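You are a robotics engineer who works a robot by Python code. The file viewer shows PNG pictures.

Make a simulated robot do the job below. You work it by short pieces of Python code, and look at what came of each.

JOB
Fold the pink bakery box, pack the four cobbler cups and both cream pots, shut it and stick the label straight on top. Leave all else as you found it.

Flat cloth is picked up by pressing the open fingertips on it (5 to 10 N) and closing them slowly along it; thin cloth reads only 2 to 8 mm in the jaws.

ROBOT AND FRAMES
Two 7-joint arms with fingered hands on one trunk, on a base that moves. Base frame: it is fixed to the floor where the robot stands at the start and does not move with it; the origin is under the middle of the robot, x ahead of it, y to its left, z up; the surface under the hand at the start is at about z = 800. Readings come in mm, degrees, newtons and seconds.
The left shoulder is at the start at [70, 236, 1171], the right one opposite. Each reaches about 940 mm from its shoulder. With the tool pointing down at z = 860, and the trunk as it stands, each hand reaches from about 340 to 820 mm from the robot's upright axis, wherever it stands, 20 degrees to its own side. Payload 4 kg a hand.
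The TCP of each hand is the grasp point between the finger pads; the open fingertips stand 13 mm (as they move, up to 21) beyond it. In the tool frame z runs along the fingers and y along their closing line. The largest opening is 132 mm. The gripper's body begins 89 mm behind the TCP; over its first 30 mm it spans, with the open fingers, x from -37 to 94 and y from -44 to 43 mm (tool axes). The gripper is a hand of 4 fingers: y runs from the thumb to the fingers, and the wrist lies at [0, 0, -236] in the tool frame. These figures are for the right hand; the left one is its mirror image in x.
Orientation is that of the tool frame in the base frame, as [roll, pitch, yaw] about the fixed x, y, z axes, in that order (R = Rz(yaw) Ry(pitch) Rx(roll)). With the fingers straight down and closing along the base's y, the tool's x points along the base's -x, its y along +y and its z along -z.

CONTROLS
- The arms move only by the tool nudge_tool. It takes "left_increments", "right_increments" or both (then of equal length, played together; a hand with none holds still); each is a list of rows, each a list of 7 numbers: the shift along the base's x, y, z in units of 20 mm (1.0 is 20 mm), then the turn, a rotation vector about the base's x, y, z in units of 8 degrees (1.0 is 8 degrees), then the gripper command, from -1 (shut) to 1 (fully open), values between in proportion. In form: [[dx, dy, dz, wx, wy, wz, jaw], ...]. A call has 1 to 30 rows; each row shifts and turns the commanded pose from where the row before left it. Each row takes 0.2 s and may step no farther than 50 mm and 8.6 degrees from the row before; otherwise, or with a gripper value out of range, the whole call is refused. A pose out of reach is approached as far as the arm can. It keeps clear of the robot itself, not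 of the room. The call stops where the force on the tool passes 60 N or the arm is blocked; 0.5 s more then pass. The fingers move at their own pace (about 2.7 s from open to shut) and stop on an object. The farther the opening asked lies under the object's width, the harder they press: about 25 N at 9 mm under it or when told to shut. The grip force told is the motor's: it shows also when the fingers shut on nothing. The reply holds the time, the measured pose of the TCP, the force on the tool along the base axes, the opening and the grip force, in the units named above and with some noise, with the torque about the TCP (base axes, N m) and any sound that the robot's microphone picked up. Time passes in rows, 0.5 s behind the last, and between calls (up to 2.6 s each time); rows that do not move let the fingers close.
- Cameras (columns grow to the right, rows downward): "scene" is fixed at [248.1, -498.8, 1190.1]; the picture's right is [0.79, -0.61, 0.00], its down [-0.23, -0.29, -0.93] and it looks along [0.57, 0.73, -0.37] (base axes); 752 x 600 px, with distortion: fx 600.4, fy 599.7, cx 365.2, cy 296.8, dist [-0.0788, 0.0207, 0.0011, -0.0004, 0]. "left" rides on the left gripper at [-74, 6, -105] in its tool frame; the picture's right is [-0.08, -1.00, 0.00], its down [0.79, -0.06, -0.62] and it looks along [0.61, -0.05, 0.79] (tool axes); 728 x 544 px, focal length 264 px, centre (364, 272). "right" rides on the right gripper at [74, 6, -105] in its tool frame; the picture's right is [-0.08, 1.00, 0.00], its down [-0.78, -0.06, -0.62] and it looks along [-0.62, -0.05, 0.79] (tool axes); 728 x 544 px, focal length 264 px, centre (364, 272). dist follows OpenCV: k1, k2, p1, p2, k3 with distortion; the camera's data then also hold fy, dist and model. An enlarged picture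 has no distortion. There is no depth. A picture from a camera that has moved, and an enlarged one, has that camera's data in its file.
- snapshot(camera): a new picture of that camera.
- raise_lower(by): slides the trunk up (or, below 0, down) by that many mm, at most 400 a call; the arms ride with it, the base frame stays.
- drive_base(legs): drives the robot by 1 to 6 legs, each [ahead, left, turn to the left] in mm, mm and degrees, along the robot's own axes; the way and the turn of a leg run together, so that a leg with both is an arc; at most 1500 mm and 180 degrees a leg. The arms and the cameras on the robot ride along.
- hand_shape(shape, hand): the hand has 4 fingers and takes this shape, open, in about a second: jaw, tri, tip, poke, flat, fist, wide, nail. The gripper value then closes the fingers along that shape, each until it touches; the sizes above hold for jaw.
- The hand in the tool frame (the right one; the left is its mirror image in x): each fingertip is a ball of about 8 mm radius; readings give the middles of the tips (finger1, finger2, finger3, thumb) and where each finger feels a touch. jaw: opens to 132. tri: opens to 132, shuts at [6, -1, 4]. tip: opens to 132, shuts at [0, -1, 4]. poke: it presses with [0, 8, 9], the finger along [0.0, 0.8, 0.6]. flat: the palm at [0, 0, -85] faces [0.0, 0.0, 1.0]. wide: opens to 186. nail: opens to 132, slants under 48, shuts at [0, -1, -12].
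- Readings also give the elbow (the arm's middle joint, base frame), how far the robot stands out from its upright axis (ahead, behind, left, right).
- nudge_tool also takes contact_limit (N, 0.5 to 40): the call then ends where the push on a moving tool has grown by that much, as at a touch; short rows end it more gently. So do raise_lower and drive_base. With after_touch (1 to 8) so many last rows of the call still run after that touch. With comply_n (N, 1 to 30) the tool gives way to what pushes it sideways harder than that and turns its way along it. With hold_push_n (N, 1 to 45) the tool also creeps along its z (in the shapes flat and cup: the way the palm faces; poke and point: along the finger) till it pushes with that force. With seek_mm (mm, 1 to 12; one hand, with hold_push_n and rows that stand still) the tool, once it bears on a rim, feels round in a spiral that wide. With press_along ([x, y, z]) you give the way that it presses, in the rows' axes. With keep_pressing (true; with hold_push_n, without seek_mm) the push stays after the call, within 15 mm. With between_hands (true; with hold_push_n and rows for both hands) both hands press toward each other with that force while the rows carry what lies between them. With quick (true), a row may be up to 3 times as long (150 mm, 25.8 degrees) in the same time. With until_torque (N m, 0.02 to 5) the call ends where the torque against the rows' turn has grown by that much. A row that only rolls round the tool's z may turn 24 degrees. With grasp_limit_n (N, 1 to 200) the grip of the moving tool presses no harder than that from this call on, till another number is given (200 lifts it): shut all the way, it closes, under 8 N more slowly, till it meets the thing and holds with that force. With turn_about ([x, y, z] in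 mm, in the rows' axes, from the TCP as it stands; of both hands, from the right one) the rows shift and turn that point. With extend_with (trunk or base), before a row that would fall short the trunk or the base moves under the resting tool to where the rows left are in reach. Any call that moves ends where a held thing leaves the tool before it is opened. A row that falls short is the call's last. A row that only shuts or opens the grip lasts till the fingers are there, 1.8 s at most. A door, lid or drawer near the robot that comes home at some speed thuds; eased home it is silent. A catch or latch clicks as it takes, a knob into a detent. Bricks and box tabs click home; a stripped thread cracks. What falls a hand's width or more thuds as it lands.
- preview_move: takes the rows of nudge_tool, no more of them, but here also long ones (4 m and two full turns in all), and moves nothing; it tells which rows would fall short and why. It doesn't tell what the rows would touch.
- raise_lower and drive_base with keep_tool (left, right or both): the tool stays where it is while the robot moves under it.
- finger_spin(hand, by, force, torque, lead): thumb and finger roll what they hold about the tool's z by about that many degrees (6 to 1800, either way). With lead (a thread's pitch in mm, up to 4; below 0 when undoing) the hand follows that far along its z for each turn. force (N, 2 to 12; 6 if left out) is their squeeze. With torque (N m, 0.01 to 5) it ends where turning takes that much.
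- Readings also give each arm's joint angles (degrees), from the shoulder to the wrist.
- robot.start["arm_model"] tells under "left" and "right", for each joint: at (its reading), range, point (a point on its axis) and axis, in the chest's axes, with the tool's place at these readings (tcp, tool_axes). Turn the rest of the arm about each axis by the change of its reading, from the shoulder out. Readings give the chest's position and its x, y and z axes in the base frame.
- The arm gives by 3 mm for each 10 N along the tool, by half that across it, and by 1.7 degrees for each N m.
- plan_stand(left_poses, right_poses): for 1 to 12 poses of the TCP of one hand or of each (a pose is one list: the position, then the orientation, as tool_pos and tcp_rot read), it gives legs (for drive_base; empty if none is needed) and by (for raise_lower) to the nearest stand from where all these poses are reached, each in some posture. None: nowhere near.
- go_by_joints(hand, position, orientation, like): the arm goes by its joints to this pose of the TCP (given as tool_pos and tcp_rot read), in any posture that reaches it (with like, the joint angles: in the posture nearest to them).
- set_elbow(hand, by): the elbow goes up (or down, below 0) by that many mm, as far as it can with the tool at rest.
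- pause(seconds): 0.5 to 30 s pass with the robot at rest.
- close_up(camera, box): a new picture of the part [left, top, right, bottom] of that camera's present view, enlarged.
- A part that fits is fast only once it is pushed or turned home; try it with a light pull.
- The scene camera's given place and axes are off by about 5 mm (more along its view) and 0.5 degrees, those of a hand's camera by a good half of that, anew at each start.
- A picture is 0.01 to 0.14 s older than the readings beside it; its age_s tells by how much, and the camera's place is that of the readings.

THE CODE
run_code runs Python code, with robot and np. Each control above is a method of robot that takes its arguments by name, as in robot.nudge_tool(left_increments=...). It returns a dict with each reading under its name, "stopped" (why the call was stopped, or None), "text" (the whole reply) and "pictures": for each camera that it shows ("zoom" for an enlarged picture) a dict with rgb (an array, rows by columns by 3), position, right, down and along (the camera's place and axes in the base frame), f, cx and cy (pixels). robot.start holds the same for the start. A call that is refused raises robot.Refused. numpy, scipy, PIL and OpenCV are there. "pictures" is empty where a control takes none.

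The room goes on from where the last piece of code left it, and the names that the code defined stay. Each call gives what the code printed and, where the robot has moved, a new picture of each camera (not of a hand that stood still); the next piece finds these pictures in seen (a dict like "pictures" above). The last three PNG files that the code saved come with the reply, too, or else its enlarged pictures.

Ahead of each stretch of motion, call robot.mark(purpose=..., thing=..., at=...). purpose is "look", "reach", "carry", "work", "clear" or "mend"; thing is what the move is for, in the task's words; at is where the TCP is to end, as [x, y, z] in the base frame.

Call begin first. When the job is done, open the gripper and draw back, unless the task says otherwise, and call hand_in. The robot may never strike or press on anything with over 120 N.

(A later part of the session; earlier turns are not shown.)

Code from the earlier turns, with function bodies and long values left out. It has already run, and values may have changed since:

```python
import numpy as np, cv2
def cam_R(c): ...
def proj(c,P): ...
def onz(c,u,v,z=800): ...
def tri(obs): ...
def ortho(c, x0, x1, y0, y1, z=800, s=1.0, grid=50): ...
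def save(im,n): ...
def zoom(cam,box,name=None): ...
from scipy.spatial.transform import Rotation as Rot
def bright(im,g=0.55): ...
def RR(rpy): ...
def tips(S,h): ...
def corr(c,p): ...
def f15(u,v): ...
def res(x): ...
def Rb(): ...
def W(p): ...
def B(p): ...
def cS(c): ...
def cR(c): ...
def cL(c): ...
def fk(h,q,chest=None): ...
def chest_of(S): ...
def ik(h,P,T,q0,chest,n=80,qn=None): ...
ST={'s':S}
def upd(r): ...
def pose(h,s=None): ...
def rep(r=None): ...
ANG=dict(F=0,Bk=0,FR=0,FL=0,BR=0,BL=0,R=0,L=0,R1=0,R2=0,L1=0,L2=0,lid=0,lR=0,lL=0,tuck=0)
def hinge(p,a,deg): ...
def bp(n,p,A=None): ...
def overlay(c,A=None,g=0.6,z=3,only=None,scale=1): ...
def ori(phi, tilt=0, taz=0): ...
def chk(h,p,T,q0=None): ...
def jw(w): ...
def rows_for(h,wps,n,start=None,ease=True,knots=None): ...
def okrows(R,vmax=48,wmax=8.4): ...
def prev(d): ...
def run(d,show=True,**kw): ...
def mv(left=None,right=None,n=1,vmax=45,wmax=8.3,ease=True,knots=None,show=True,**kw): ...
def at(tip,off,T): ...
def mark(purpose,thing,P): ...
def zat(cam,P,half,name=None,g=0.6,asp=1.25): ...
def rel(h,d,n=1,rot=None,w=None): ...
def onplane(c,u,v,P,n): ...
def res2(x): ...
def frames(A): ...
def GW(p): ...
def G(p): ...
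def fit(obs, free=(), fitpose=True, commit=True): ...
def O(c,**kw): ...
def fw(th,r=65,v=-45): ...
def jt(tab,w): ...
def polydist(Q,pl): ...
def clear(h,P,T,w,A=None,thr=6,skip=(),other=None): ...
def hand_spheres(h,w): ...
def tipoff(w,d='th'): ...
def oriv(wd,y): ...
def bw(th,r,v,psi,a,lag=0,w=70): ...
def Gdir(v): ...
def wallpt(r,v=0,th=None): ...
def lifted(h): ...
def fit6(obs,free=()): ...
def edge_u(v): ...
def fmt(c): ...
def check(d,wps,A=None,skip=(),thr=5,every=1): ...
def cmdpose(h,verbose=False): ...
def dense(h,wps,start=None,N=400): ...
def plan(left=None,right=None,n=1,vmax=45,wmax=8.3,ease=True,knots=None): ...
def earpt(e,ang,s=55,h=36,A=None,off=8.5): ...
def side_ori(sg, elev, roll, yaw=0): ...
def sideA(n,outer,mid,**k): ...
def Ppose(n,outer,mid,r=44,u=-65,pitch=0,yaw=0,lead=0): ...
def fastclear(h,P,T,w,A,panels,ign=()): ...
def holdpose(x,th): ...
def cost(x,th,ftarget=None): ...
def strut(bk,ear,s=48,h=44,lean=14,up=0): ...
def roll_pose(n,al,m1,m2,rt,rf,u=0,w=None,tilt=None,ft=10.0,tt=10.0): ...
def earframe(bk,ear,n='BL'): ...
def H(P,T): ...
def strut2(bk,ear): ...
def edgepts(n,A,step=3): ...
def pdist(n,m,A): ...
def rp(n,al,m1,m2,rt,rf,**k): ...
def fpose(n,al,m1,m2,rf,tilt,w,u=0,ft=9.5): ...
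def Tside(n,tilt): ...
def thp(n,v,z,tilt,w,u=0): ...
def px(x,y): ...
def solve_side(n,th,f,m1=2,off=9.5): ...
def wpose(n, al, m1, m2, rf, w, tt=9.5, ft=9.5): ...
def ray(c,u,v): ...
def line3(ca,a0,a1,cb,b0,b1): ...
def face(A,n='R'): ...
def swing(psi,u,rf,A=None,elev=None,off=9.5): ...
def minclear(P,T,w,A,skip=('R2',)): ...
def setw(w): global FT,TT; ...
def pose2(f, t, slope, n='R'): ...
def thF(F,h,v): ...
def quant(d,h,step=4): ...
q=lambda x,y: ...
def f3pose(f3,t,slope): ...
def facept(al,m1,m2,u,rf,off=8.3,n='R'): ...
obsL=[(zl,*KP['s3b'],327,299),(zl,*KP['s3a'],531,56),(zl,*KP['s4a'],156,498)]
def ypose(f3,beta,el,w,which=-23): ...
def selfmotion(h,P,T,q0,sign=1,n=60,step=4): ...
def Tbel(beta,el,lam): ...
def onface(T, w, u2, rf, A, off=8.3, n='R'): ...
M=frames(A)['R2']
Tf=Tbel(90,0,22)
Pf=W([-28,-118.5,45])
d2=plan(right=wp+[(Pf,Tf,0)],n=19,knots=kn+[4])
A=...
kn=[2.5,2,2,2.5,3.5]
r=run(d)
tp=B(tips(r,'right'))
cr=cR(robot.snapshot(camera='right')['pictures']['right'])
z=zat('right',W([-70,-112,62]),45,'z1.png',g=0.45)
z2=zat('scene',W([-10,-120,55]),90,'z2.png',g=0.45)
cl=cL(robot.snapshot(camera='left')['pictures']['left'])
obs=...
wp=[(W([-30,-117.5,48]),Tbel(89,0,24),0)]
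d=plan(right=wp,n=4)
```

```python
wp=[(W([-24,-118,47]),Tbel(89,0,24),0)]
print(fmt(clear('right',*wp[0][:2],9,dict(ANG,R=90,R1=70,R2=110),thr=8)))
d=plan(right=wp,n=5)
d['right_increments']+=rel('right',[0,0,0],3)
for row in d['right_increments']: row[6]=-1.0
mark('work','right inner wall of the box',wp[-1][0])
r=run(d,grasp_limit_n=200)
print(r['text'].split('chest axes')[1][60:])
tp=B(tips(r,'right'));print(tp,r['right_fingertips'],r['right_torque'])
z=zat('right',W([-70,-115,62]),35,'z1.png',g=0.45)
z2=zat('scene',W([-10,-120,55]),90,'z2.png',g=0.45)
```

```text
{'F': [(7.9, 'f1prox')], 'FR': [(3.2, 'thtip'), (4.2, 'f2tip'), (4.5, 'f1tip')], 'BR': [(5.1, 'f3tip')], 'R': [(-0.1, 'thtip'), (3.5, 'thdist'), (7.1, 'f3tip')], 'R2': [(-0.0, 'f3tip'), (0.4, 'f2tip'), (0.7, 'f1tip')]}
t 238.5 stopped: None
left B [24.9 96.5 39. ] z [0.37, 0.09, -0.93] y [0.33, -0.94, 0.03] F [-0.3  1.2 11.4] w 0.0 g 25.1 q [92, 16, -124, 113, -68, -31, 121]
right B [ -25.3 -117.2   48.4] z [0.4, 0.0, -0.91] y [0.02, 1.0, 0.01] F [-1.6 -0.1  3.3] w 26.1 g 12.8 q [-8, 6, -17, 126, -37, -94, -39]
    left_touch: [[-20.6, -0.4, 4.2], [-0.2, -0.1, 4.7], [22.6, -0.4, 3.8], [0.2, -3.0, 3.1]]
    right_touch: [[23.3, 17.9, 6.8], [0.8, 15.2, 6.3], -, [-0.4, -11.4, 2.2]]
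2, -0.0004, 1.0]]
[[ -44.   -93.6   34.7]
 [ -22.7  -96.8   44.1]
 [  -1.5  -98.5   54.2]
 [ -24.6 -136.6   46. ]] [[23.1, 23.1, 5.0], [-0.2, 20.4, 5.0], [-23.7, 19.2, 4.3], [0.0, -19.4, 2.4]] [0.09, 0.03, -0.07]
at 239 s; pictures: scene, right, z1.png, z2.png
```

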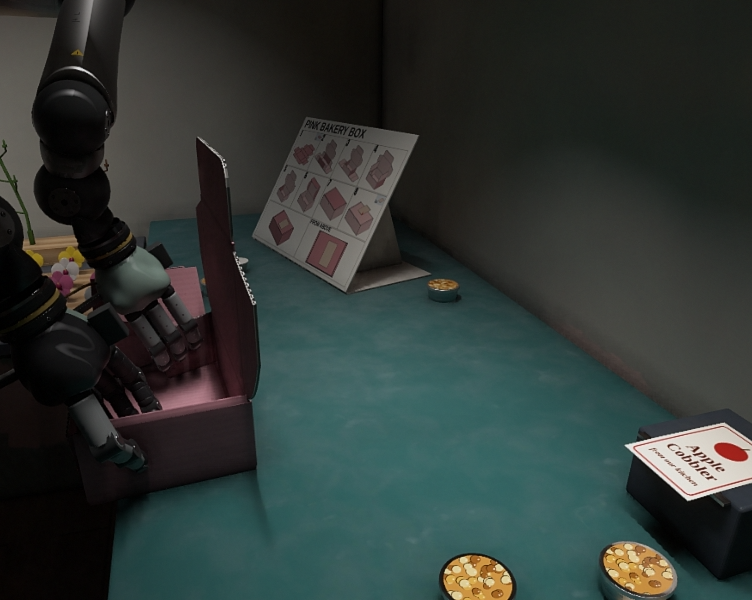

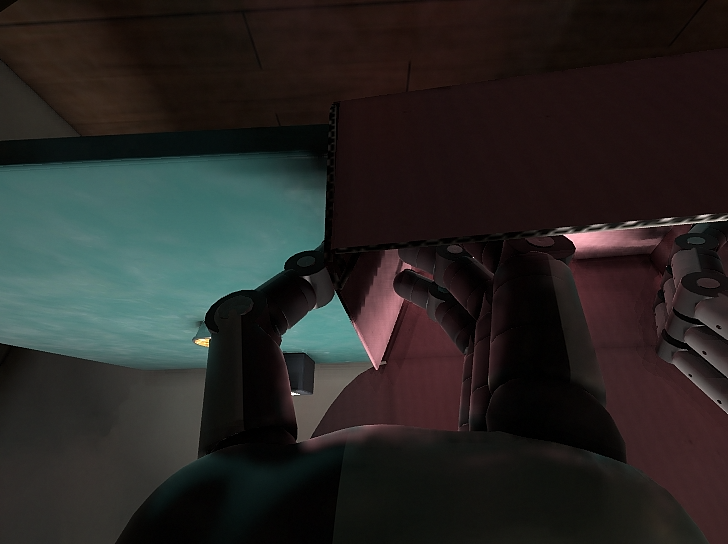

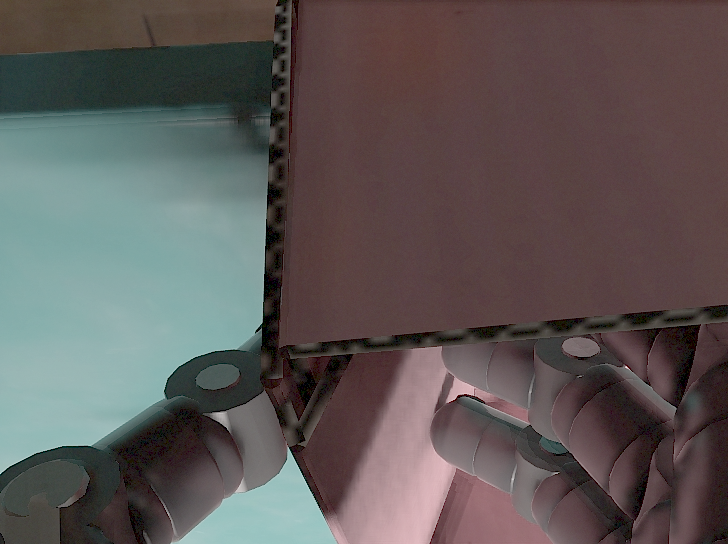

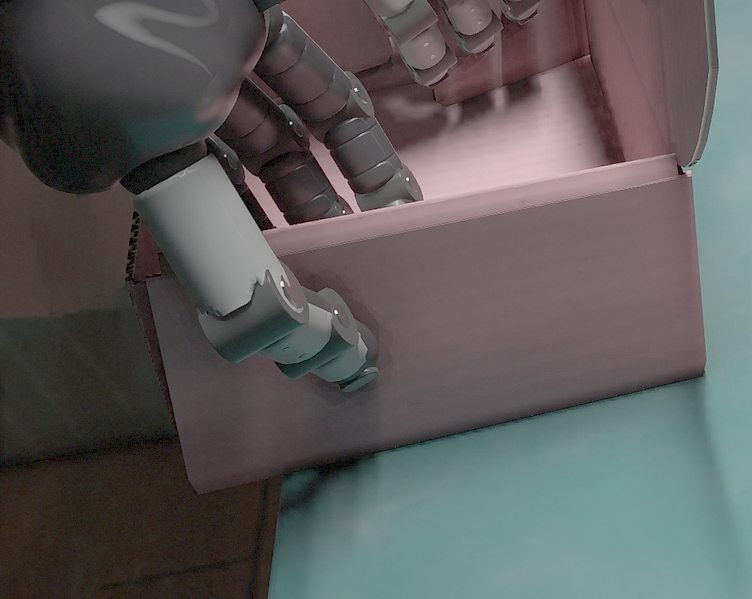

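```python
r=upd(robot.pause(seconds=1.0));rep(r)
print(B(tips(r,'right')),r['right_fingertips'])
z=zat('right',W([-70,-115,68]),28,'z1.png',g=0.45)
```

```text
t 239.6 stopped: None
left B [25.  96.3 39. ] z [0.37, 0.09, -0.93] y [0.33, -0.94, 0.03] F [ 0.   1.6 11.9] w 0.0 g 25.2 q [92, 16, -124, 113, -68, -31, 121]
right B [ -24.4 -117.4   47.3] z [0.4, -0.0, -0.91] y [0.02, 1.0, 0.01] F [-1.5 -2.2  2.7] w 23.2 g 21.6 q [-8, 6, -17, 125, -37, -94, -38]
    left_touch: [[-20.8, -0.1, 5.4], [-0.6, 0.3, 5.1], [23.2, -1.0, 4.3], [0.1, -3.1, 3.3]]
    right_touch: [[24.1, 15.9, 6.5], [1.0, 13.0, 6.5], [-21.8, 9.7, 5.8], [0.8, -10.5, 2.1]]
[[ -43.1  -96.    33. ]
 [ -22.5  -99.7   43.3]
 [  -0.9 -102.4   52.5]
 [ -24.4 -134.    45.2]] [[23.4, 20.8, 5.5], [0.3, 17.7, 4.4], [-23.2, 15.5, 4.7], [0.5, -16.7, 1.9]]
at 240 s; pictures: scene, right, z1.png
```

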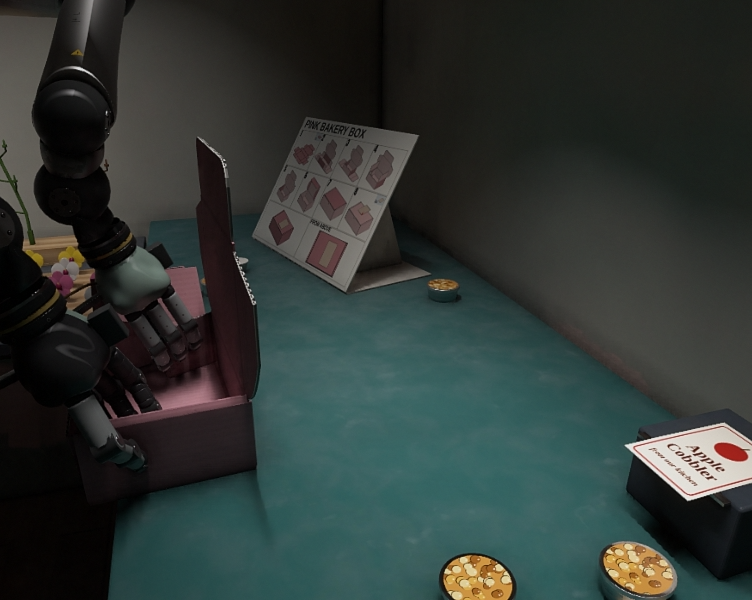

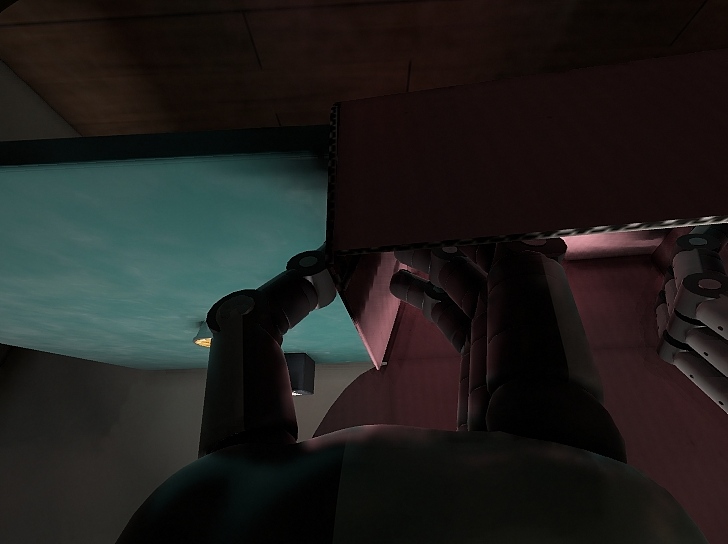

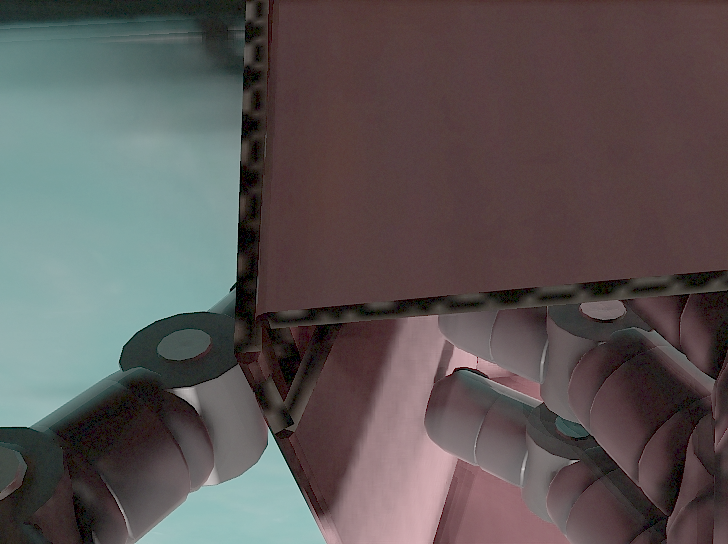

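```python
cr=cR(seen['right']);cl=cL(robot.snapshot(camera='left')['pictures']['left'])
z2=zat('scene',W([-10,-120,55]),90,'z2.png',g=0.45)
zb=cR(zoom('right',[300,85,420,175]));save(bright(zb['rgb'],0.4),'z3.png')
zc=cR(zoom('right',[340,300,430,385]));save(bright(zc['rgb'],0.4),'z4.png')
```

```text
at 240 s; pictures: z2.png, z3.png, z4.png
```

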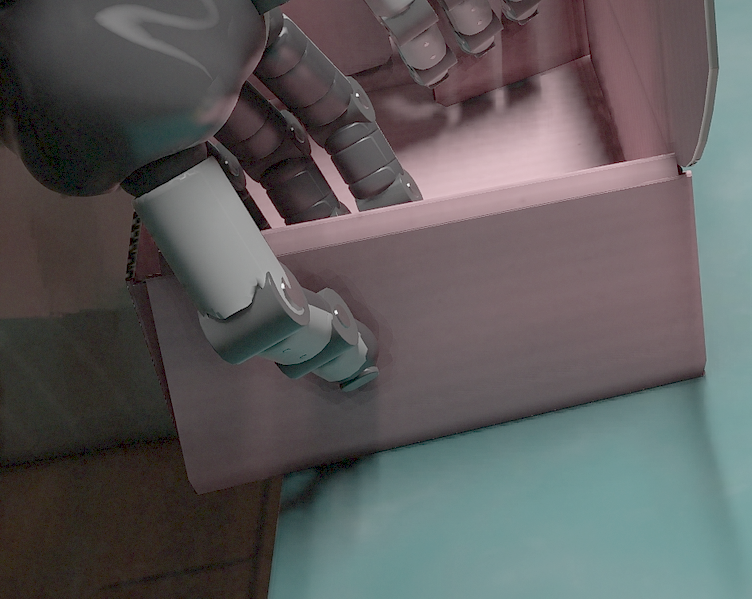

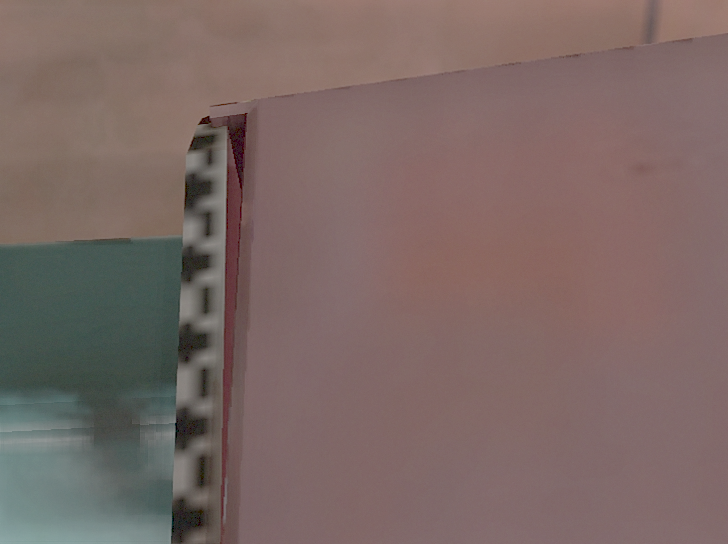

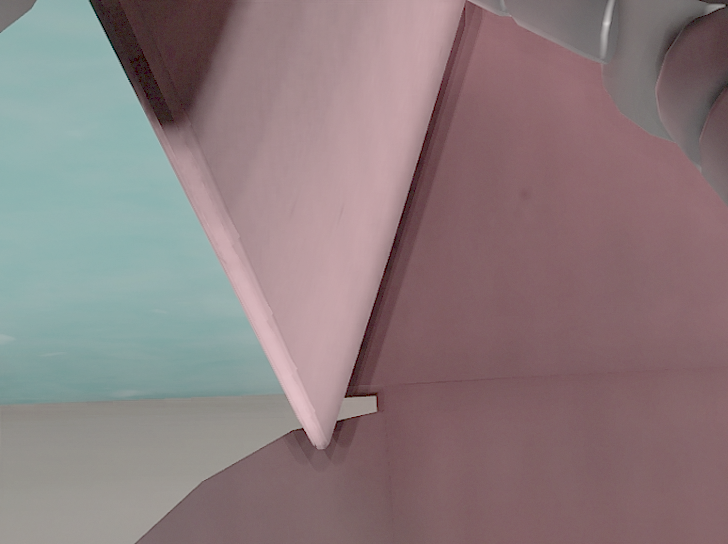

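```python
save(overlay(cl,g=0.45,scale=1.5),'o3.png')
obs=[(z,'F',(-156.6,-120,0),270,314),(z,'R',(-80,-201,0),236,350),(zb,'R',(-80,-124.5,0),186,150),
(z2,'R',(80,-201,0),692,177),(z2,'R',(-80,-122.4,0),196,491),(z2,'R',(80,-122.4,0),705,372),(z2,'R',(-80,-201,0),146,281),(zc,'Bk',(158,-112,3),377,404)]
obsL2=[(cl,'Bk',(80,119,3),371,260)]
fit(obs+obsL2,free=('R','F'),fitpose=True,commit=True)
nu=Rb()[:,0]
for nm,uu,pts in [('outer',-80,[(246,0),(236,350),(257,350),(268,0)]),('strip',-76.2,[(243,362),(277,432),(289,432),(263,362)]),('inner',-76,[(283,420),(322,327),(336,327),(296,425)])]:
    print(nm,[B(onplane(z,*p,W([uu,0,0]),nu))[1:].round(1).tolist() for p in pts])
print(B(tips(ST['s'],'right')));rep()
```

```text
centre(table frame) [-196.6  -25.3] yaw -16.3 {'R': 89.5, 'F': 86.8} res [0.1 2.4 1.1 0.9 1.1 1.2 0.1 0.9 0.8]
outer [[-125.1, 27.3], [-124.6, 77.9], [-122.6, 78.1], [-122.3, 27.8]]
strip [[-124.9, 77.1], [-121.4, 85.0], [-120.2, 85.1], [-122.9, 77.3]]
inner [[-120.9, 83.7], [-116.9, 73.7], [-115.5, 73.9], [-119.6, 84.3]]
[[ -49.2  -93.7   33. ]
 [ -28.7  -97.8   43.3]
 [  -7.2 -100.9   52.5]
 [ -31.3 -132.1   45.2]]
t 239.6 stopped: None
left B [22.8 97.2 39. ] z [0.37, 0.09, -0.93] y [0.31, -0.95, 0.03] F [ 0.1  1.6 11.9] w 0.0 g 25.2 q [92, 16, -124, 113, -68, -31, 121]
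right B [ -30.9 -115.4   47.3] z [0.4, -0.01, -0.91] y [0.04, 1.0, 0.01] F [-1.6 -2.1  2.7] w 23.2 g 21.6 q [-8, 6, -17, 125, -37, -94, -38]
    left_touch: [[-20.8, -0.1, 5.4], [-0.6, 0.3, 5.1], [23.2, -1.0, 4.3], [0.1, -3.1, 3.3]]
    right_touch: [[24.1, 15.9, 6.5], [1.0, 13.0, 6.5], [-21.8, 9.7, 5.8], [0.8, -10.5, 2.1]]
at 240 s; pictures: o3.png
```

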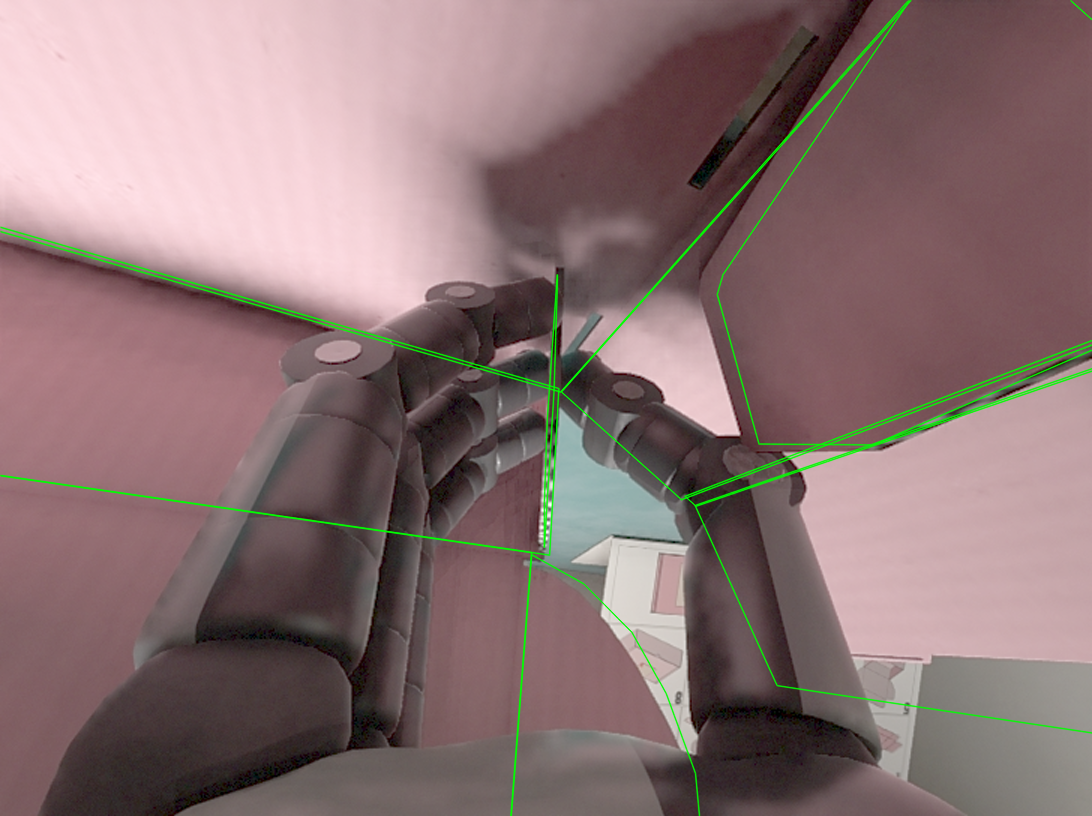

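```python
ANG.update(R=89.5,R1=20,R2=139.5)
P,T=cmdpose('right');print(B(P))
Tn=Rot.from_rotvec(T[:,1]*np.radians(7)).as_matrix()@T;print((Rb().T@Tn[:,2]).round(2))
wp=[(P+[0,0,-17],Tn,0)]
print(fmt(clear('right',P+[0,0,-13],Tn,24,ANG,thr=8,skip=('R','R2','FR'))))
d=plan(right=wp,n=7)
d['right_increments']+=rel('right',[0,0,0],2)
for row in d['right_increments']: row[6]=-1.0
prev(d)
mark('work','right inner wall of the box',wp[-1][0])
r=run(d)
print(B(tips(r,'right')),r['right_fingertips'],r['right_torque'])
z=zat('right',W([-70,-115,68]),28,'z1.png',g=0.45)
```

```text
[ -30.5 -115.7   47.3]
[ 0.3 -0.  -1. ]
{'F': [(5.2, 'f1prox')]}
9 rows: every row is in reach
right fingertips at the last pose, as now bent (base frame): [[350.0, 31.0, 819.0], [370.0, 21.0, 826.0], [390.0, 12.0, 833.0], [358.0, -12.0, 828.0]]
t 241.7 stopped: None
left B [22.9 96.9 39. ] z [0.37, 0.09, -0.93] y [0.31, -0.95, 0.03] F [ 1.6  1.6 11.3] w 0.0 g 24.9 q [92, 16, -124, 113, -68, -31, 121]
right B [ -29.7 -118.8   40.1] z [0.3, -0.01, -0.95] y [0.04, 1.0, 0.0] F [ -3.  -12.   25.9] w 22.6 g 25.3 q [-6, -2, -12, 122, -36, -100, -47]
    left_touch: [[-19.8, 1.8, 4.5], [0.1, -0.2, 5.1], [23.4, -0.7, 4.0], [0.2, -2.6, 2.9]]
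    right_touch: [[23.4, 8.4, 4.6], [0.2, 9.2, 3.9], [-23.4, 8.0, 4.3], [0.5, -8.3, 0.4]]
[[ -50.4 -102.9   29. ]
 [ -28.8 -105.2   37. ]
 [  -6.4 -106.5   44.1]
 [ -30.4 -132.5   39.5]] [[23.7, 15.0, 4.2], [0.7, 13.6, 3.1], [-22.9, 13.3, 3.1], [0.3, -13.7, 0.5]] [-0.02, -0.15, 0.02]
at 242 s; pictures: scene, right, z1.png
```

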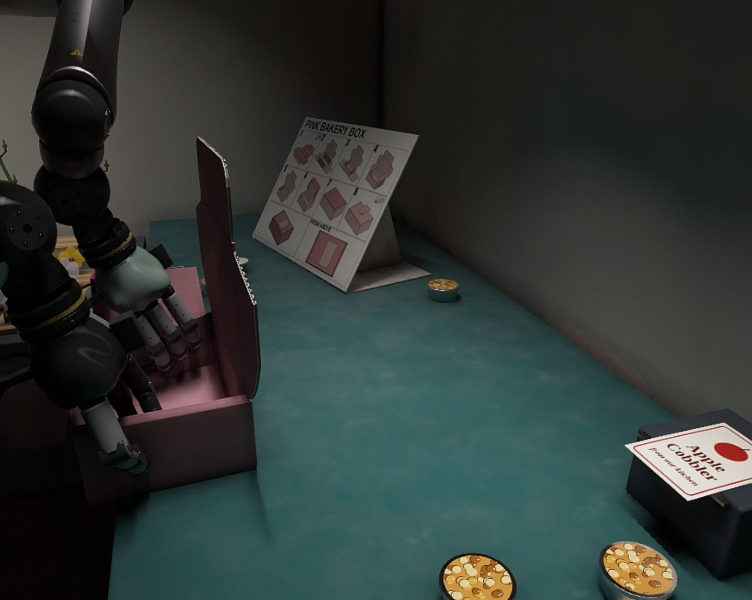

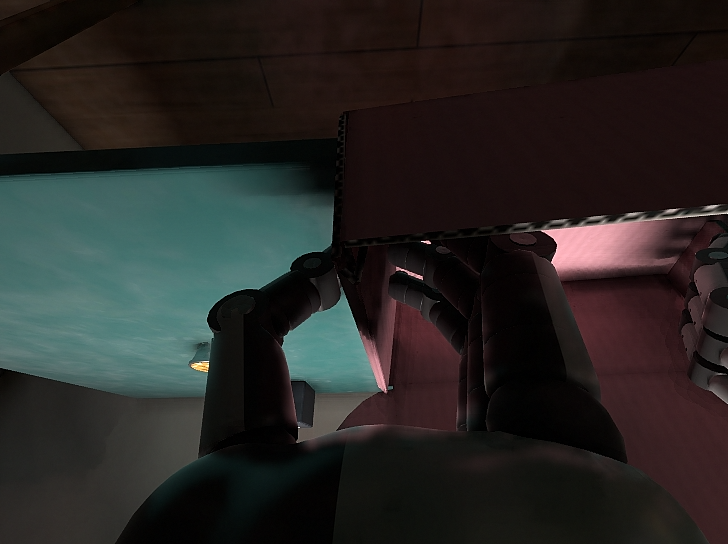

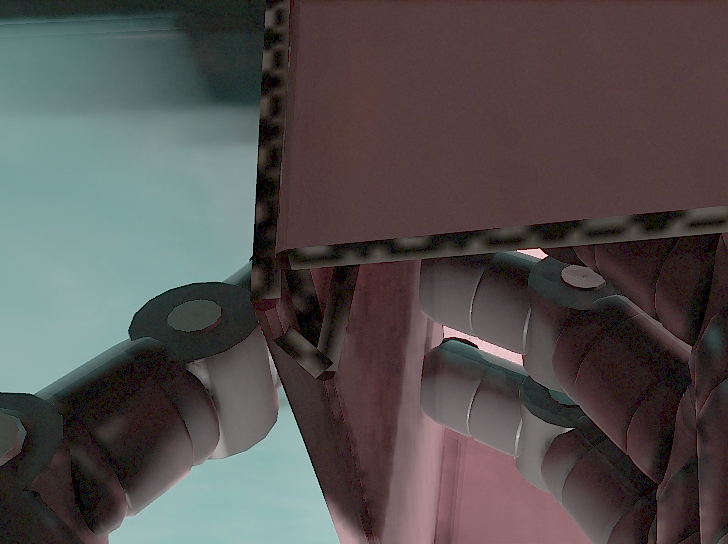

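```python
r=run({'right_increments':rel('right',[0.5,-6,-1],3)+rel('right',[0,0,0],2)})
print(B(tips(r,'right')),r['right_fingertips'],r['right_torque'])
z=zat('right',W([-70,-115,68]),28,'z1.png',g=0.45)
z2=zat('scene',W([-10,-120,55]),90,'z2.png',g=0.45)
```

```text
t 242.7 stopped: None
left B [22.7 97.5 39. ] z [0.37, 0.09, -0.93] y [0.31, -0.95, 0.03] F [ 1.9  0.6 10.1] w 0.0 g 25.2 q [92, 16, -124, 113, -68, -31, 121]
right B [ -30.3 -122.    39.1] z [0.3, -0.01, -0.95] y [0.04, 1.0, 0.01] F [-1.3 -3.3 20.8] w 22.1 g 24.8 q [-7, -3, -11, 122, -36, -100, -49]
    left_touch: [[-21.1, 0.0, 4.2], [0.3, 0.5, 5.0], [22.5, -0.4, 3.6], [0.3, -2.9, 3.4]]
    right_touch: [[23.9, 9.8, 4.1], [0.2, 9.7, 3.8], [-23.0, 8.7, 3.7], [0.3, -5.0, -0.4]]
[[ -51.1 -106.1   28.1]
 [ -29.5 -108.4   36. ]
 [  -6.6 -108.1   44. ]
 [ -31.1 -133.1   40. ]] [[23.7, 15.0, 4.2], [0.7, 13.6, 3.1], [-23.5, 14.9, 2.4], [0.0, -11.1, -1.0]] [0.0, -0.17, 0.04]
at 243 s; pictures: scene, z1.png, z2.png
```

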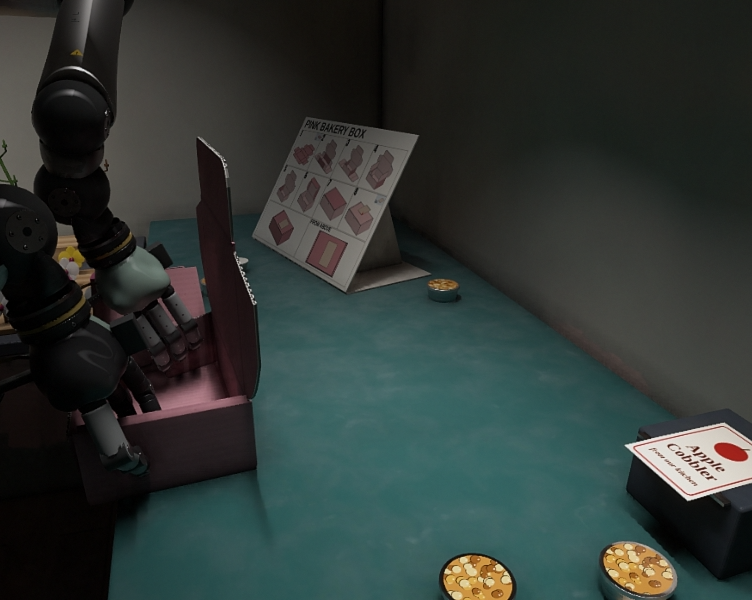

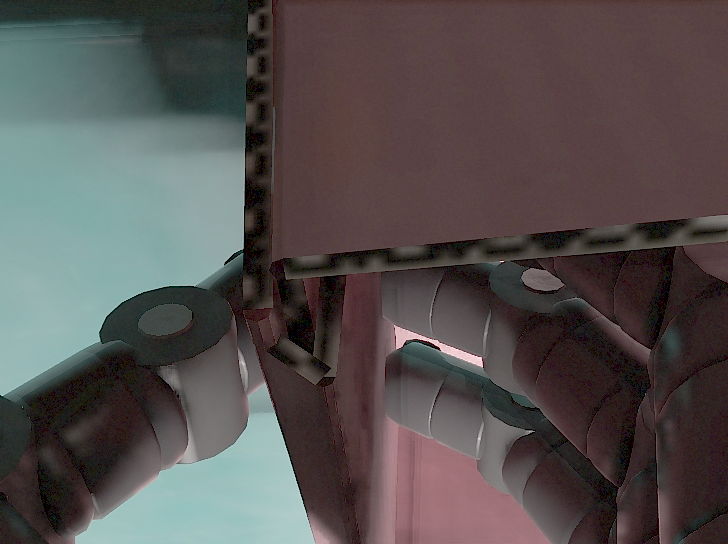

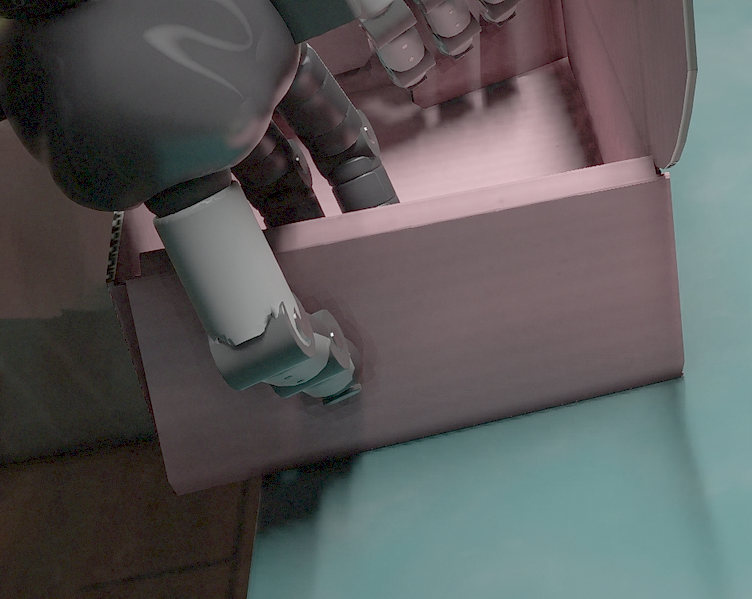

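```python
nu=Rb()[:,0]
for nm,uu,pts in [('outer',-80,[(249,0),(244,308),(271,308),(273,0)]),('strip',-76.2,[(270,351),(319,385),(330,366),(281,338)]),('inner',-76,[(313,360),(322,280),(346,280),(337,375)])]:
    print(nm,[B(onplane(z,*p,W([uu,0,0]),nu))[1:].round(1).tolist() for p in pts])
ANG.update(R=89.5,R1=54,R2=122,F=86.5,Bk=90.5,BL=108)
PR,TR=pose('right')
def hclear(h,P,T,w,other):
    n,C,R_=hand_spheres(h,w);n2,C2,R2=hand_spheres(other[0],other[3]);X=P+C@T.T;X2=other[1]+C2@other[2].T
    D=np.linalg.norm(X[:,None]-X2,axis=2)-R2-R_[:,None];i,j=np.unravel_index(D.argmin(),D.shape);return round(D.min(),1),str(n[i]),str(n2[j])
def Tpress(tilt,lean,yaw,sg=1):
    T=ori(270) if sg>0 else ori(90)
    return Rb()@Rot.from_euler('z',sg*yaw,degrees=True).as_matrix()@Rot.from_euler('x',-sg*tilt,degrees=True).as_matrix()@Rot.from_euler('y',-lean,degrees=True).as_matrix()@Rb().T@T
print((Rb().T@Tpress(25,10,0)).round(2))
res=[]
for tilt in (15,25,35,45):
  for lean in (0,5,10,15,20):
    for yaw in (0,10,20):
      for u in (25,32,40,47):
        T=Tpress(tilt,lean,yaw);P=at([u,-118.5,90],tipoff(0,'f'),T)
        c=clear('left',P,T,0,ANG,thr=40,skip=('R','R1','R2','BR'));m=min([(v[0][0],k,str(v[0][1])) for k,v in c.items()])
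        hc=hclear('left',P,T,0,('right',PR,TR,12))
        res.append((min(m[0],hc[0]-4),tilt,lean,yaw,u,m,hc))
for t in (15,25,35,45):
    for x in sorted([r_ for r_ in res if r_[1]==t],key=lambda x:-x[0])[:3]: print(x)
```

```text
outer [[-125.9, 33.1], [-125.5, 78.8], [-123.2, 79.0], [-123.0, 33.7]]
strip [[-123.9, 80.9], [-119.7, 84.7], [-118.7, 82.9], [-122.9, 79.6]]
inner [[-120.1, 82.0], [-119.0, 73.2], [-116.8, 73.5], [-118.1, 83.8]]
[[ 1.  -0.   0.2]
 [ 0.1 -0.9 -0.4]
 [ 0.2  0.4 -0.9]]
(np.float64(-8.7), 15, 0, 0, 32, (-7.3, 'lid', 'block'), (np.float64(-4.7), 'cam', 'ring'))
(-9.4, 15, 0, 0, 47, (-9.4, 'lid', 'palm'), (np.float64(5.3), 'cam', 'palm'))
(-9.7, 15, 0, 0, 40, (-9.7, 'lid', 'block'), (np.float64(0.9), 'cam', 'ring'))
(-7.3, 25, 0, 0, 32, (-7.3, 'lid', 'block'), (np.float64(0.4), 'f1prox', 'block'))
(-8.8, 25, 5, 0, 32, (-8.8, 'lid', 'block'), (np.float64(-4.3), 'f1prox', 'block'))
(-9.8, 25, 0, 0, 40, (-9.8, 'lid', 'block'), (np.float64(8.2), 'f1prox', 'block'))
(np.float64(-4.3), 35, 15, 0, 40, (4.9, 'lid', 'block'), (np.float64(-0.3), 'f1prox', 'block'))
(np.float64(-4.4), 35, 15, 0, 47, (-2.1, 'lid', 'block'), (np.float64(-0.4), 'cam', 'palm'))
(-5.5, 35, 0, 10, 32, (-5.5, 'lid', 'block'), (np.float64(1.9), 'f1prox', 'block'))
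(np.float64(2.2), 45, 15, 0, 40, (5.0, 'lid', 'block'), (np.float64(6.2), 'f1prox', 'block'))
(-0.2, 45, 5, 10, 40, (-0.2, 'lid', 'block'), (np.float64(7.1), 'cam', 'palm'))
(np.float64(-0.3999999999999999), 45, 10, 0, 32, (2.0, 'lid', 'block'), (np.float64(3.6), 'f1prox', 'block'))
at 243 s; pictures: none, as the robot has not moved
```

```python
def Tgen(tilt,az,spin,sg=1):
    # wrist tilted by `tilt` toward azimuth az (0 = +v*sg, 90 = toward the robot); spin about the tool's own z
    ax=np.array([-np.cos(np.radians(az))*sg,-np.sin(np.radians(az)),0])
    T0=Rb().T@(ori(270) if sg>0 else ori(90))
    return Rb()@Rot.from_rotvec(ax*np.radians(tilt)).as_matrix()@T0@Rot.from_euler('z',spin*sg,degrees=True).as_matrix()
print((Rb().T@Tgen(30,0,0)).round(2),(Rb().T@Tgen(30,30,90)).round(2))
res=[]
for tilt in (20,30,40,50,60):
  for az in (-10,0,10,20,30):
    for spin in (0,30,60,90,120):
      for u in (20,30,40,50):
        T=Tgen(tilt,az,spin);P=at([u,-119,91],[0,-1,4.5],T)
        c=clear('left',P,T,0,ANG,thr=40,skip=('R','R1','R2','BR'));m=min([(v[0][0],k,str(v[0][1])) for k,v in c.items()])
        hc=hclear('left',P,T,0,('right',PR,TR,12))
        res.append((round(float(min(m[0],hc[0]-4)),1),tilt,az,spin,u,m,hc))
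for t in (20,30,40,50,60):
    for x in sorted([r_ for r_ in res if r_[1]==t],key=lambda x:-x[0])[:3]: print(x)
```

```text
[[ 1.  -0.   0. ]
 [-0.  -0.9 -0.5]
 [ 0.   0.5 -0.9]] [[-0.1 -1.   0.2]
 [-0.9 -0.1 -0.4]
 [ 0.4 -0.2 -0.9]]
(-6.2, 20, 30, 120, 40, (-6.2, 'lR', 'thprox'), (np.float64(-1.1), 'f3prox', 'palm'))
(-7.8, 20, 10, 0, 50, (-7.8, 'lid', 'block'), (np.float64(-0.0), 'cam', 'palm'))
(-8.0, 20, 0, 120, 30, (-4.7, 'lR', 'thprox'), (np.float64(-4.0), 'f3prox', 'f3prox'))
(-5.7, 30, 30, 30, 50, (1.7, 'lid', 'thprox'), (np.float64(-1.7), 'f1prox', 'block'))
(-6.7, 30, 20, 30, 40, (2.3, 'lid', 'block'), (np.float64(-2.7), 'f1prox', 'block'))
(-7.7, 30, 20, 30, 50, (-7.7, 'lid', 'block'), (np.float64(0.9), 'f1prox', 'block'))
(-0.6, 40, 20, 30, 50, (-0.6, 'lid', 'block'), (np.float64(8.4), 'f1prox', 'block'))
(-1.7, 40, 30, 30, 50, (3.6, 'lid', 'thprox'), (np.float64(2.3), 'f1prox', 'palm'))
(-4.2, 40, 20, 30, 40, (9.4, 'lid', 'block'), (np.float64(-0.2), 'f1prox', 'palm'))
(0.2, 50, 20, 30, 50, (0.2, 'lid', 'thprox'), (np.float64(6.9), 'f1prox', 'f3prox'))
(-1.8, 50, 10, 30, 40, (-1.8, 'lid', 'block'), (np.float64(5.3), 'f1prox', 'f3prox'))
(-4.1, 50, 20, 0, 40, (5.7, 'lid', 'block'), (np.float64(-0.1), 'f1prox', 'block'))
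(1.0, 60, 30, 0, 50, (1.5, 'lR', 'f3tip'), (np.float64(5.0), 'f1prox', 'palm'))
(0.7, 60, 20, 0, 40, (9.5, 'lR', 'f3tip'), (np.float64(4.7), 'f1prox', 'block'))
(0.2, 60, 10, 0, 30, (1.4, 'lid', 'block'), (np.float64(4.2), 'f1prox', 'block'))
at 243 s; pictures: none, as the robot has not moved
```

```python
res=[]
for w in (80,105,132):
 for tilt in (0,12,24,36):
  for yaw in (12,20,28):
    for u in (20,28,36,44):
      for xo in (11.5,-11.5):
        T=Tpress(tilt,0,yaw);P=at([u,-119.5,91],tipoff(w,'f')+[xo,0,0],T)
        c=clear('left',P,T,w,ANG,thr=40,skip=('R','R1','R2','BR'));m=min([(v[0][0],k,str(v[0][1])) for k,v in c.items()])
        hc=hclear('left',P,T,w,('right',PR,TR,12))
        res.append((round(float(min(m[0],hc[0]-4)),1),w,tilt,yaw,u,xo,m,hc))
for w in (80,105,132):
  for t in (0,12,24,36):
    for x in sorted([r_ for r_ in res if r_[1]==w and r_[2]==t],key=lambda x:-x[0])[:1]: print(x)
```

```text
(-11.0, 80, 0, 12, 36, -11.5, (-11.0, 'lid', 'block'), (np.float64(-2.0), 'cam', 'ring'))
(-2.5, 80, 12, 12, 20, -11.5, (-2.5, 'lid', 'block'), (np.float64(2.6), 'cam', 'ring'))
(1.8, 80, 24, 12, 20, -11.5, (1.8, 'lid', 'block'), (np.float64(10.7), 'f1prox', 'block'))
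(9.6, 80, 36, 20, 28, -11.5, (9.6, 'lid', 'f3tip'), (np.float64(15.5), 'cam', 'palm'))
(-7.8, 105, 0, 20, 44, -11.5, (-7.8, 'lid', 'f3dist'), (np.float64(-0.9), 'cam', 'ring'))
(0.1, 105, 12, 12, 20, -11.5, (0.1, 'lid', 'block'), (np.float64(10.1), 'f1prox', 'block'))
(9.5, 105, 24, 20, 28, -11.5, (9.6, 'lid', 'f3tip'), (np.float64(13.5), 'cam', 'palm'))
(8.3, 105, 36, 20, 28, -11.5, (8.3, 'base', 'thtip'), (np.float64(14.9), 'f1prox', 'f3prox'))
(-2.1, 132, 0, 12, 20, -11.5, (-2.1, 'lid', 'block'), (np.float64(6.0), 'cam', 'ring'))
(7.2, 132, 12, 20, 28, -11.5, (9.6, 'lid', 'f3tip'), (np.float64(11.2), 'cam', 'palm'))
(9.6, 132, 24, 20, 28, -11.5, (9.6, 'lid', 'f3tip'), (np.float64(15.7), 'f1prox', 'f3prox'))
(-7.7, 132, 36, 12, 20, -11.5, (-7.7, 'base', 'thtip'), (np.float64(9.1), 'f1mid', 'f3prox'))
at 243 s; pictures: none, as the robot has not moved
```

```python
Pc,Tc=cmdpose('left');Pm,Tm=pose('left');print(B(Pc),B(Pm))
Tp=Tpress(24,0,20);wP=108
Pp=at([28,-120,94],tipoff(wP,'f')+[-11.5,0,0],Tp)
Lw=[(Pm+[0,0,0.5],Tm,26),(Pm-Tm[:,2]*25+[0,0,45],Tm,55),(W([8,25,135]),Tpress(12,12,20),95),(Pp+[0,0,28],Tp,wP),(Pp+[0,0,3],Tp,wP)]
kn=[3,3.5,4,4,2.5]
d=quant(plan(left=Lw,knots=kn,n=18),'left');d['left_increments'][0][6]=d['left_increments'][1][6]=d['left_increments'][2][6]=jw(26)
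print([round((x[6]+1)*66) for x in d['left_increments']]);prev(d)
w=0
for (P,T),row in zip(rows_for('left',Lw,len(d['left_increments']),knots=kn)[1],d['left_increments']):
    w+=np.clip((row[6]+1)*66-w,-9.5,9.5)
    c=clear('left',P,T,w,dict(ANG,FL=80),thr=10);print(B(P),round(w),{k:(v[0][0],str(v[0][1])) for k,v in c.items()},hclear('left',P,T,w,('right',PR,TR,12)))
```

```text
[22.7 97.4 35.3] [22.7 97.5 39. ]
[26, 26, 26, 26, 41, 52, 52, 68, 81, 94, 94, 100, 104, 108, 108, 108, 108, 108]
18 rows: every row is in reach
left fingertips at the last pose, as now bent (base frame): [[403.0, 35.0, 875.0], [426.0, 36.0, 874.0], [449.0, 38.0, 873.0], [425.0, 50.0, 870.0]]
[22.7 97.4 35.4] 10 {'FL': (-2.5, 'thmid'), 'BL': (1.4, 'thtip')} (np.float64(105.4), 'f1prox', 'f3prox')
[22.7 97.5 36.1] 19 {'FL': (-2.3, 'thmid'), 'BL': (6.2, 'thtip')} (np.float64(103.8), 'f1prox', 'f3prox')
[22.7 97.5 37.8] 26 {'FL': (-1.4, 'thmid'), 'BL': (9.7, 'thtip')} (np.float64(102.4), 'f1prox', 'f3prox')
[22.5 97.5 41.5] 26 {'FL': (-0.6, 'thmid'), 'BL': (9.6, 'thtip')} (np.float64(102.0), 'f1prox', 'f3prox')
[20.2 97.2 60. ] 35 {'FL': (4.7, 'thdist')} (np.float64(99.4), 'f1prox', 'f3prox')
[16.6 96.4 86.3] 45 {} (np.float64(101.2), 'f1prox', 'f3prox')
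[ 13.6  95.4 106.3] 52 {} (np.float64(105.8), 'f1prox', 'f3prox')
[ 11.7  87.8 116.9] 61 {} (np.float64(100.8), 'f1prox', 'palm')
[  9.8  69.2 126.2] 71 {} (np.float64(85.4), 'f1prox', 'palm')
[  8.5  45.8 132.8] 80 {} (np.float64(67.2), 'f1tip', 'f3prox')
[  8.   23.6 135. ] 90 {} (np.float64(48.5), 'f1tip', 'f3prox')
[ 10.   -2.4 130.7] 99 {} (np.float64(31.2), 'f1tip', 'f3prox')
[ 13.9 -31.6 121.3] 104 {} (np.float64(20.5), 'f1mid', 'block')
[ 17.6 -54.2 109.8] 108 {} (np.float64(9.1), 'f1mid', 'block')
[ 18.7 -60.9  99.4] 108 {'lid': (9.4, 'f3tip'), 'lR': (9.9, 'f3tip')} (np.float64(9.6), 'f1mid', 'block')
[ 18.7 -60.9  89.3] 108 {'lid': (9.5, 'f3tip'), 'lR': (10.0, 'f3tip')} (np.float64(11.0), 'f1prox', 'block')
[ 18.7 -60.9  80.8] 108 {'lid': (9.5, 'f3tip'), 'R1': (7.8, 'f2tip'), 'R2': (9.8, 'f2tip')} (np.float64(13.8), 'f1prox', 'block')
[ 18.7 -60.9  76.5] 108 {'lid': (9.5, 'f3tip'), 'R': (8.0, 'f1tip'), 'R1': (3.5, 'f2tip'), 'R2': (5.4, 'f2tip')} (np.float64(15.2), 'cam', 'palm')
at 243 s; pictures: scene
```

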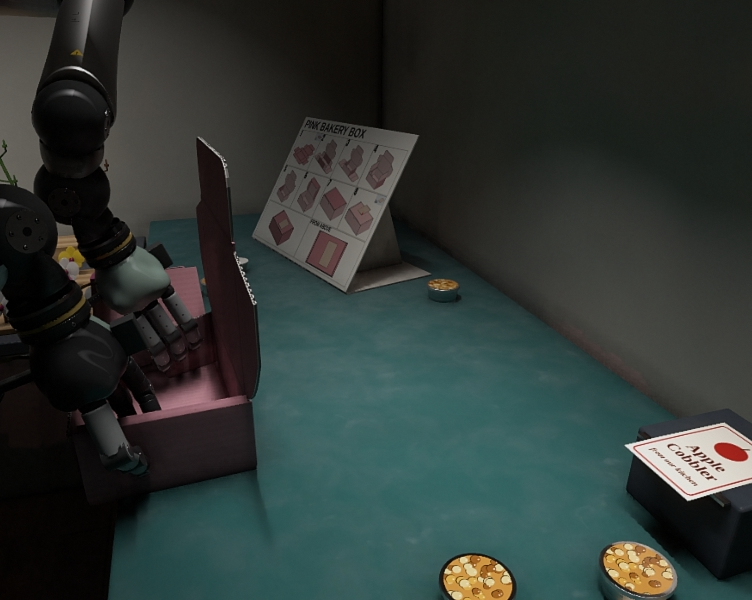

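```python
Lw=[(Pm+Tm[:,1]*7+[0,0,0.5],Tm,26),(Pm+Tm[:,1]*7-Tm[:,2]*20+[0,0,45],Tm,50),(W([10,22,122]),Tpress(13,11,20),95),(Pp+[0,0,18],Tp,wP),(Pp+[0,0,3],Tp,wP)]
kn=[3,3.5,4,4,2]
d=quant(plan(left=Lw,knots=kn,n=18),'left')
for i in range(3): d['left_increments'][i][6]=jw(26)
w=0
for i,((P,T),row) in enumerate(zip(rows_for('left',Lw,len(d['left_increments']),knots=kn)[1],d['left_increments'])):
    w+=np.clip((row[6]+1)*66-w,-9.5,9.5)
    c=clear('left',P,T,w,dict(ANG,FL=80),thr=7);hc=hclear('left',P,T,w,('right',PR,TR,12))
    if c or hc[0]<15: print(i,{k:(v[0][0],str(v[0][1])) for k,v in c.items()},hc)
mark('reach','top of the right side wall',Pp)
r=run(d)
print(B(tips(r,'left')))
z=zat('right',W([-20,-117,82]),28,'z1.png',g=0.45)
z2=zat('scene',W([20,-120,75]),70,'z2.png',g=0.45)
```

```text
0 {'FL': (-2.6, 'thprox'), 'BL': (0.0, 'thtip')} (np.float64(104.3), 'f1prox', 'f3prox')
1 {'FL': (-2.2, 'thmid'), 'BL': (2.4, 'thtip')} (np.float64(100.7), 'f1prox', 'f3prox')
2 {'FL': (-2.2, 'thmid'), 'BL': (3.7, 'thtip')} (np.float64(97.3), 'f1prox', 'f3prox')
3 {'FL': (-0.9, 'thmid'), 'BL': (2.1, 'thtip')} (np.float64(95.9), 'f1prox', 'f3prox')
4 {'FL': (5.8, 'thmid'), 'BL': (6.8, 'thtip')} (np.float64(93.0), 'f1prox', 'f3prox')
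13 {} (np.float64(14.4), 'f1mid', 'block')
14 {} (np.float64(10.0), 'f1prox', 'block')
15 {} (np.float64(12.0), 'f1prox', 'block')
16 {'R1': (6.5, 'f2tip')} (np.float64(14.4), 'f1prox', 'block')
17 {'R1': (3.5, 'f2tip'), 'R2': (5.4, 'f2tip')} (np.float64(15.2), 'cam', 'palm')
t 246.8 stopped: None
left B [ 17.7 -60.2  77.6] z [0.13, -0.38, -0.92] y [0.32, -0.86, 0.4] F [ 0.6  0.4 -0.5] w 107.3 g 0.0 q [88, 21, -112, 106, -45, -15, 106]
right B [ -29.6 -122.5   37.1] z [0.3, -0.01, -0.95] y [0.04, 1.0, 0.01] F [-0.8 -6.4 19. ] w 21.3 g 24.5 q [-7, -3, -10, 121, -37, -99, -48]
    right_touch: [[23.0, 6.8, 3.5], [-0.2, 7.7, 2.7], [-23.7, 8.9, 3.3], [0.2, -2.2, -1.9]]
[[  16.4 -123.1   98.3]
 [  38.7 -115.5   96.8]
 [  59.3 -106.4   97.1]
 [  -2.3   -6.8   48. ]]
at 247 s; pictures: scene, left, z1.png, z2.png
```

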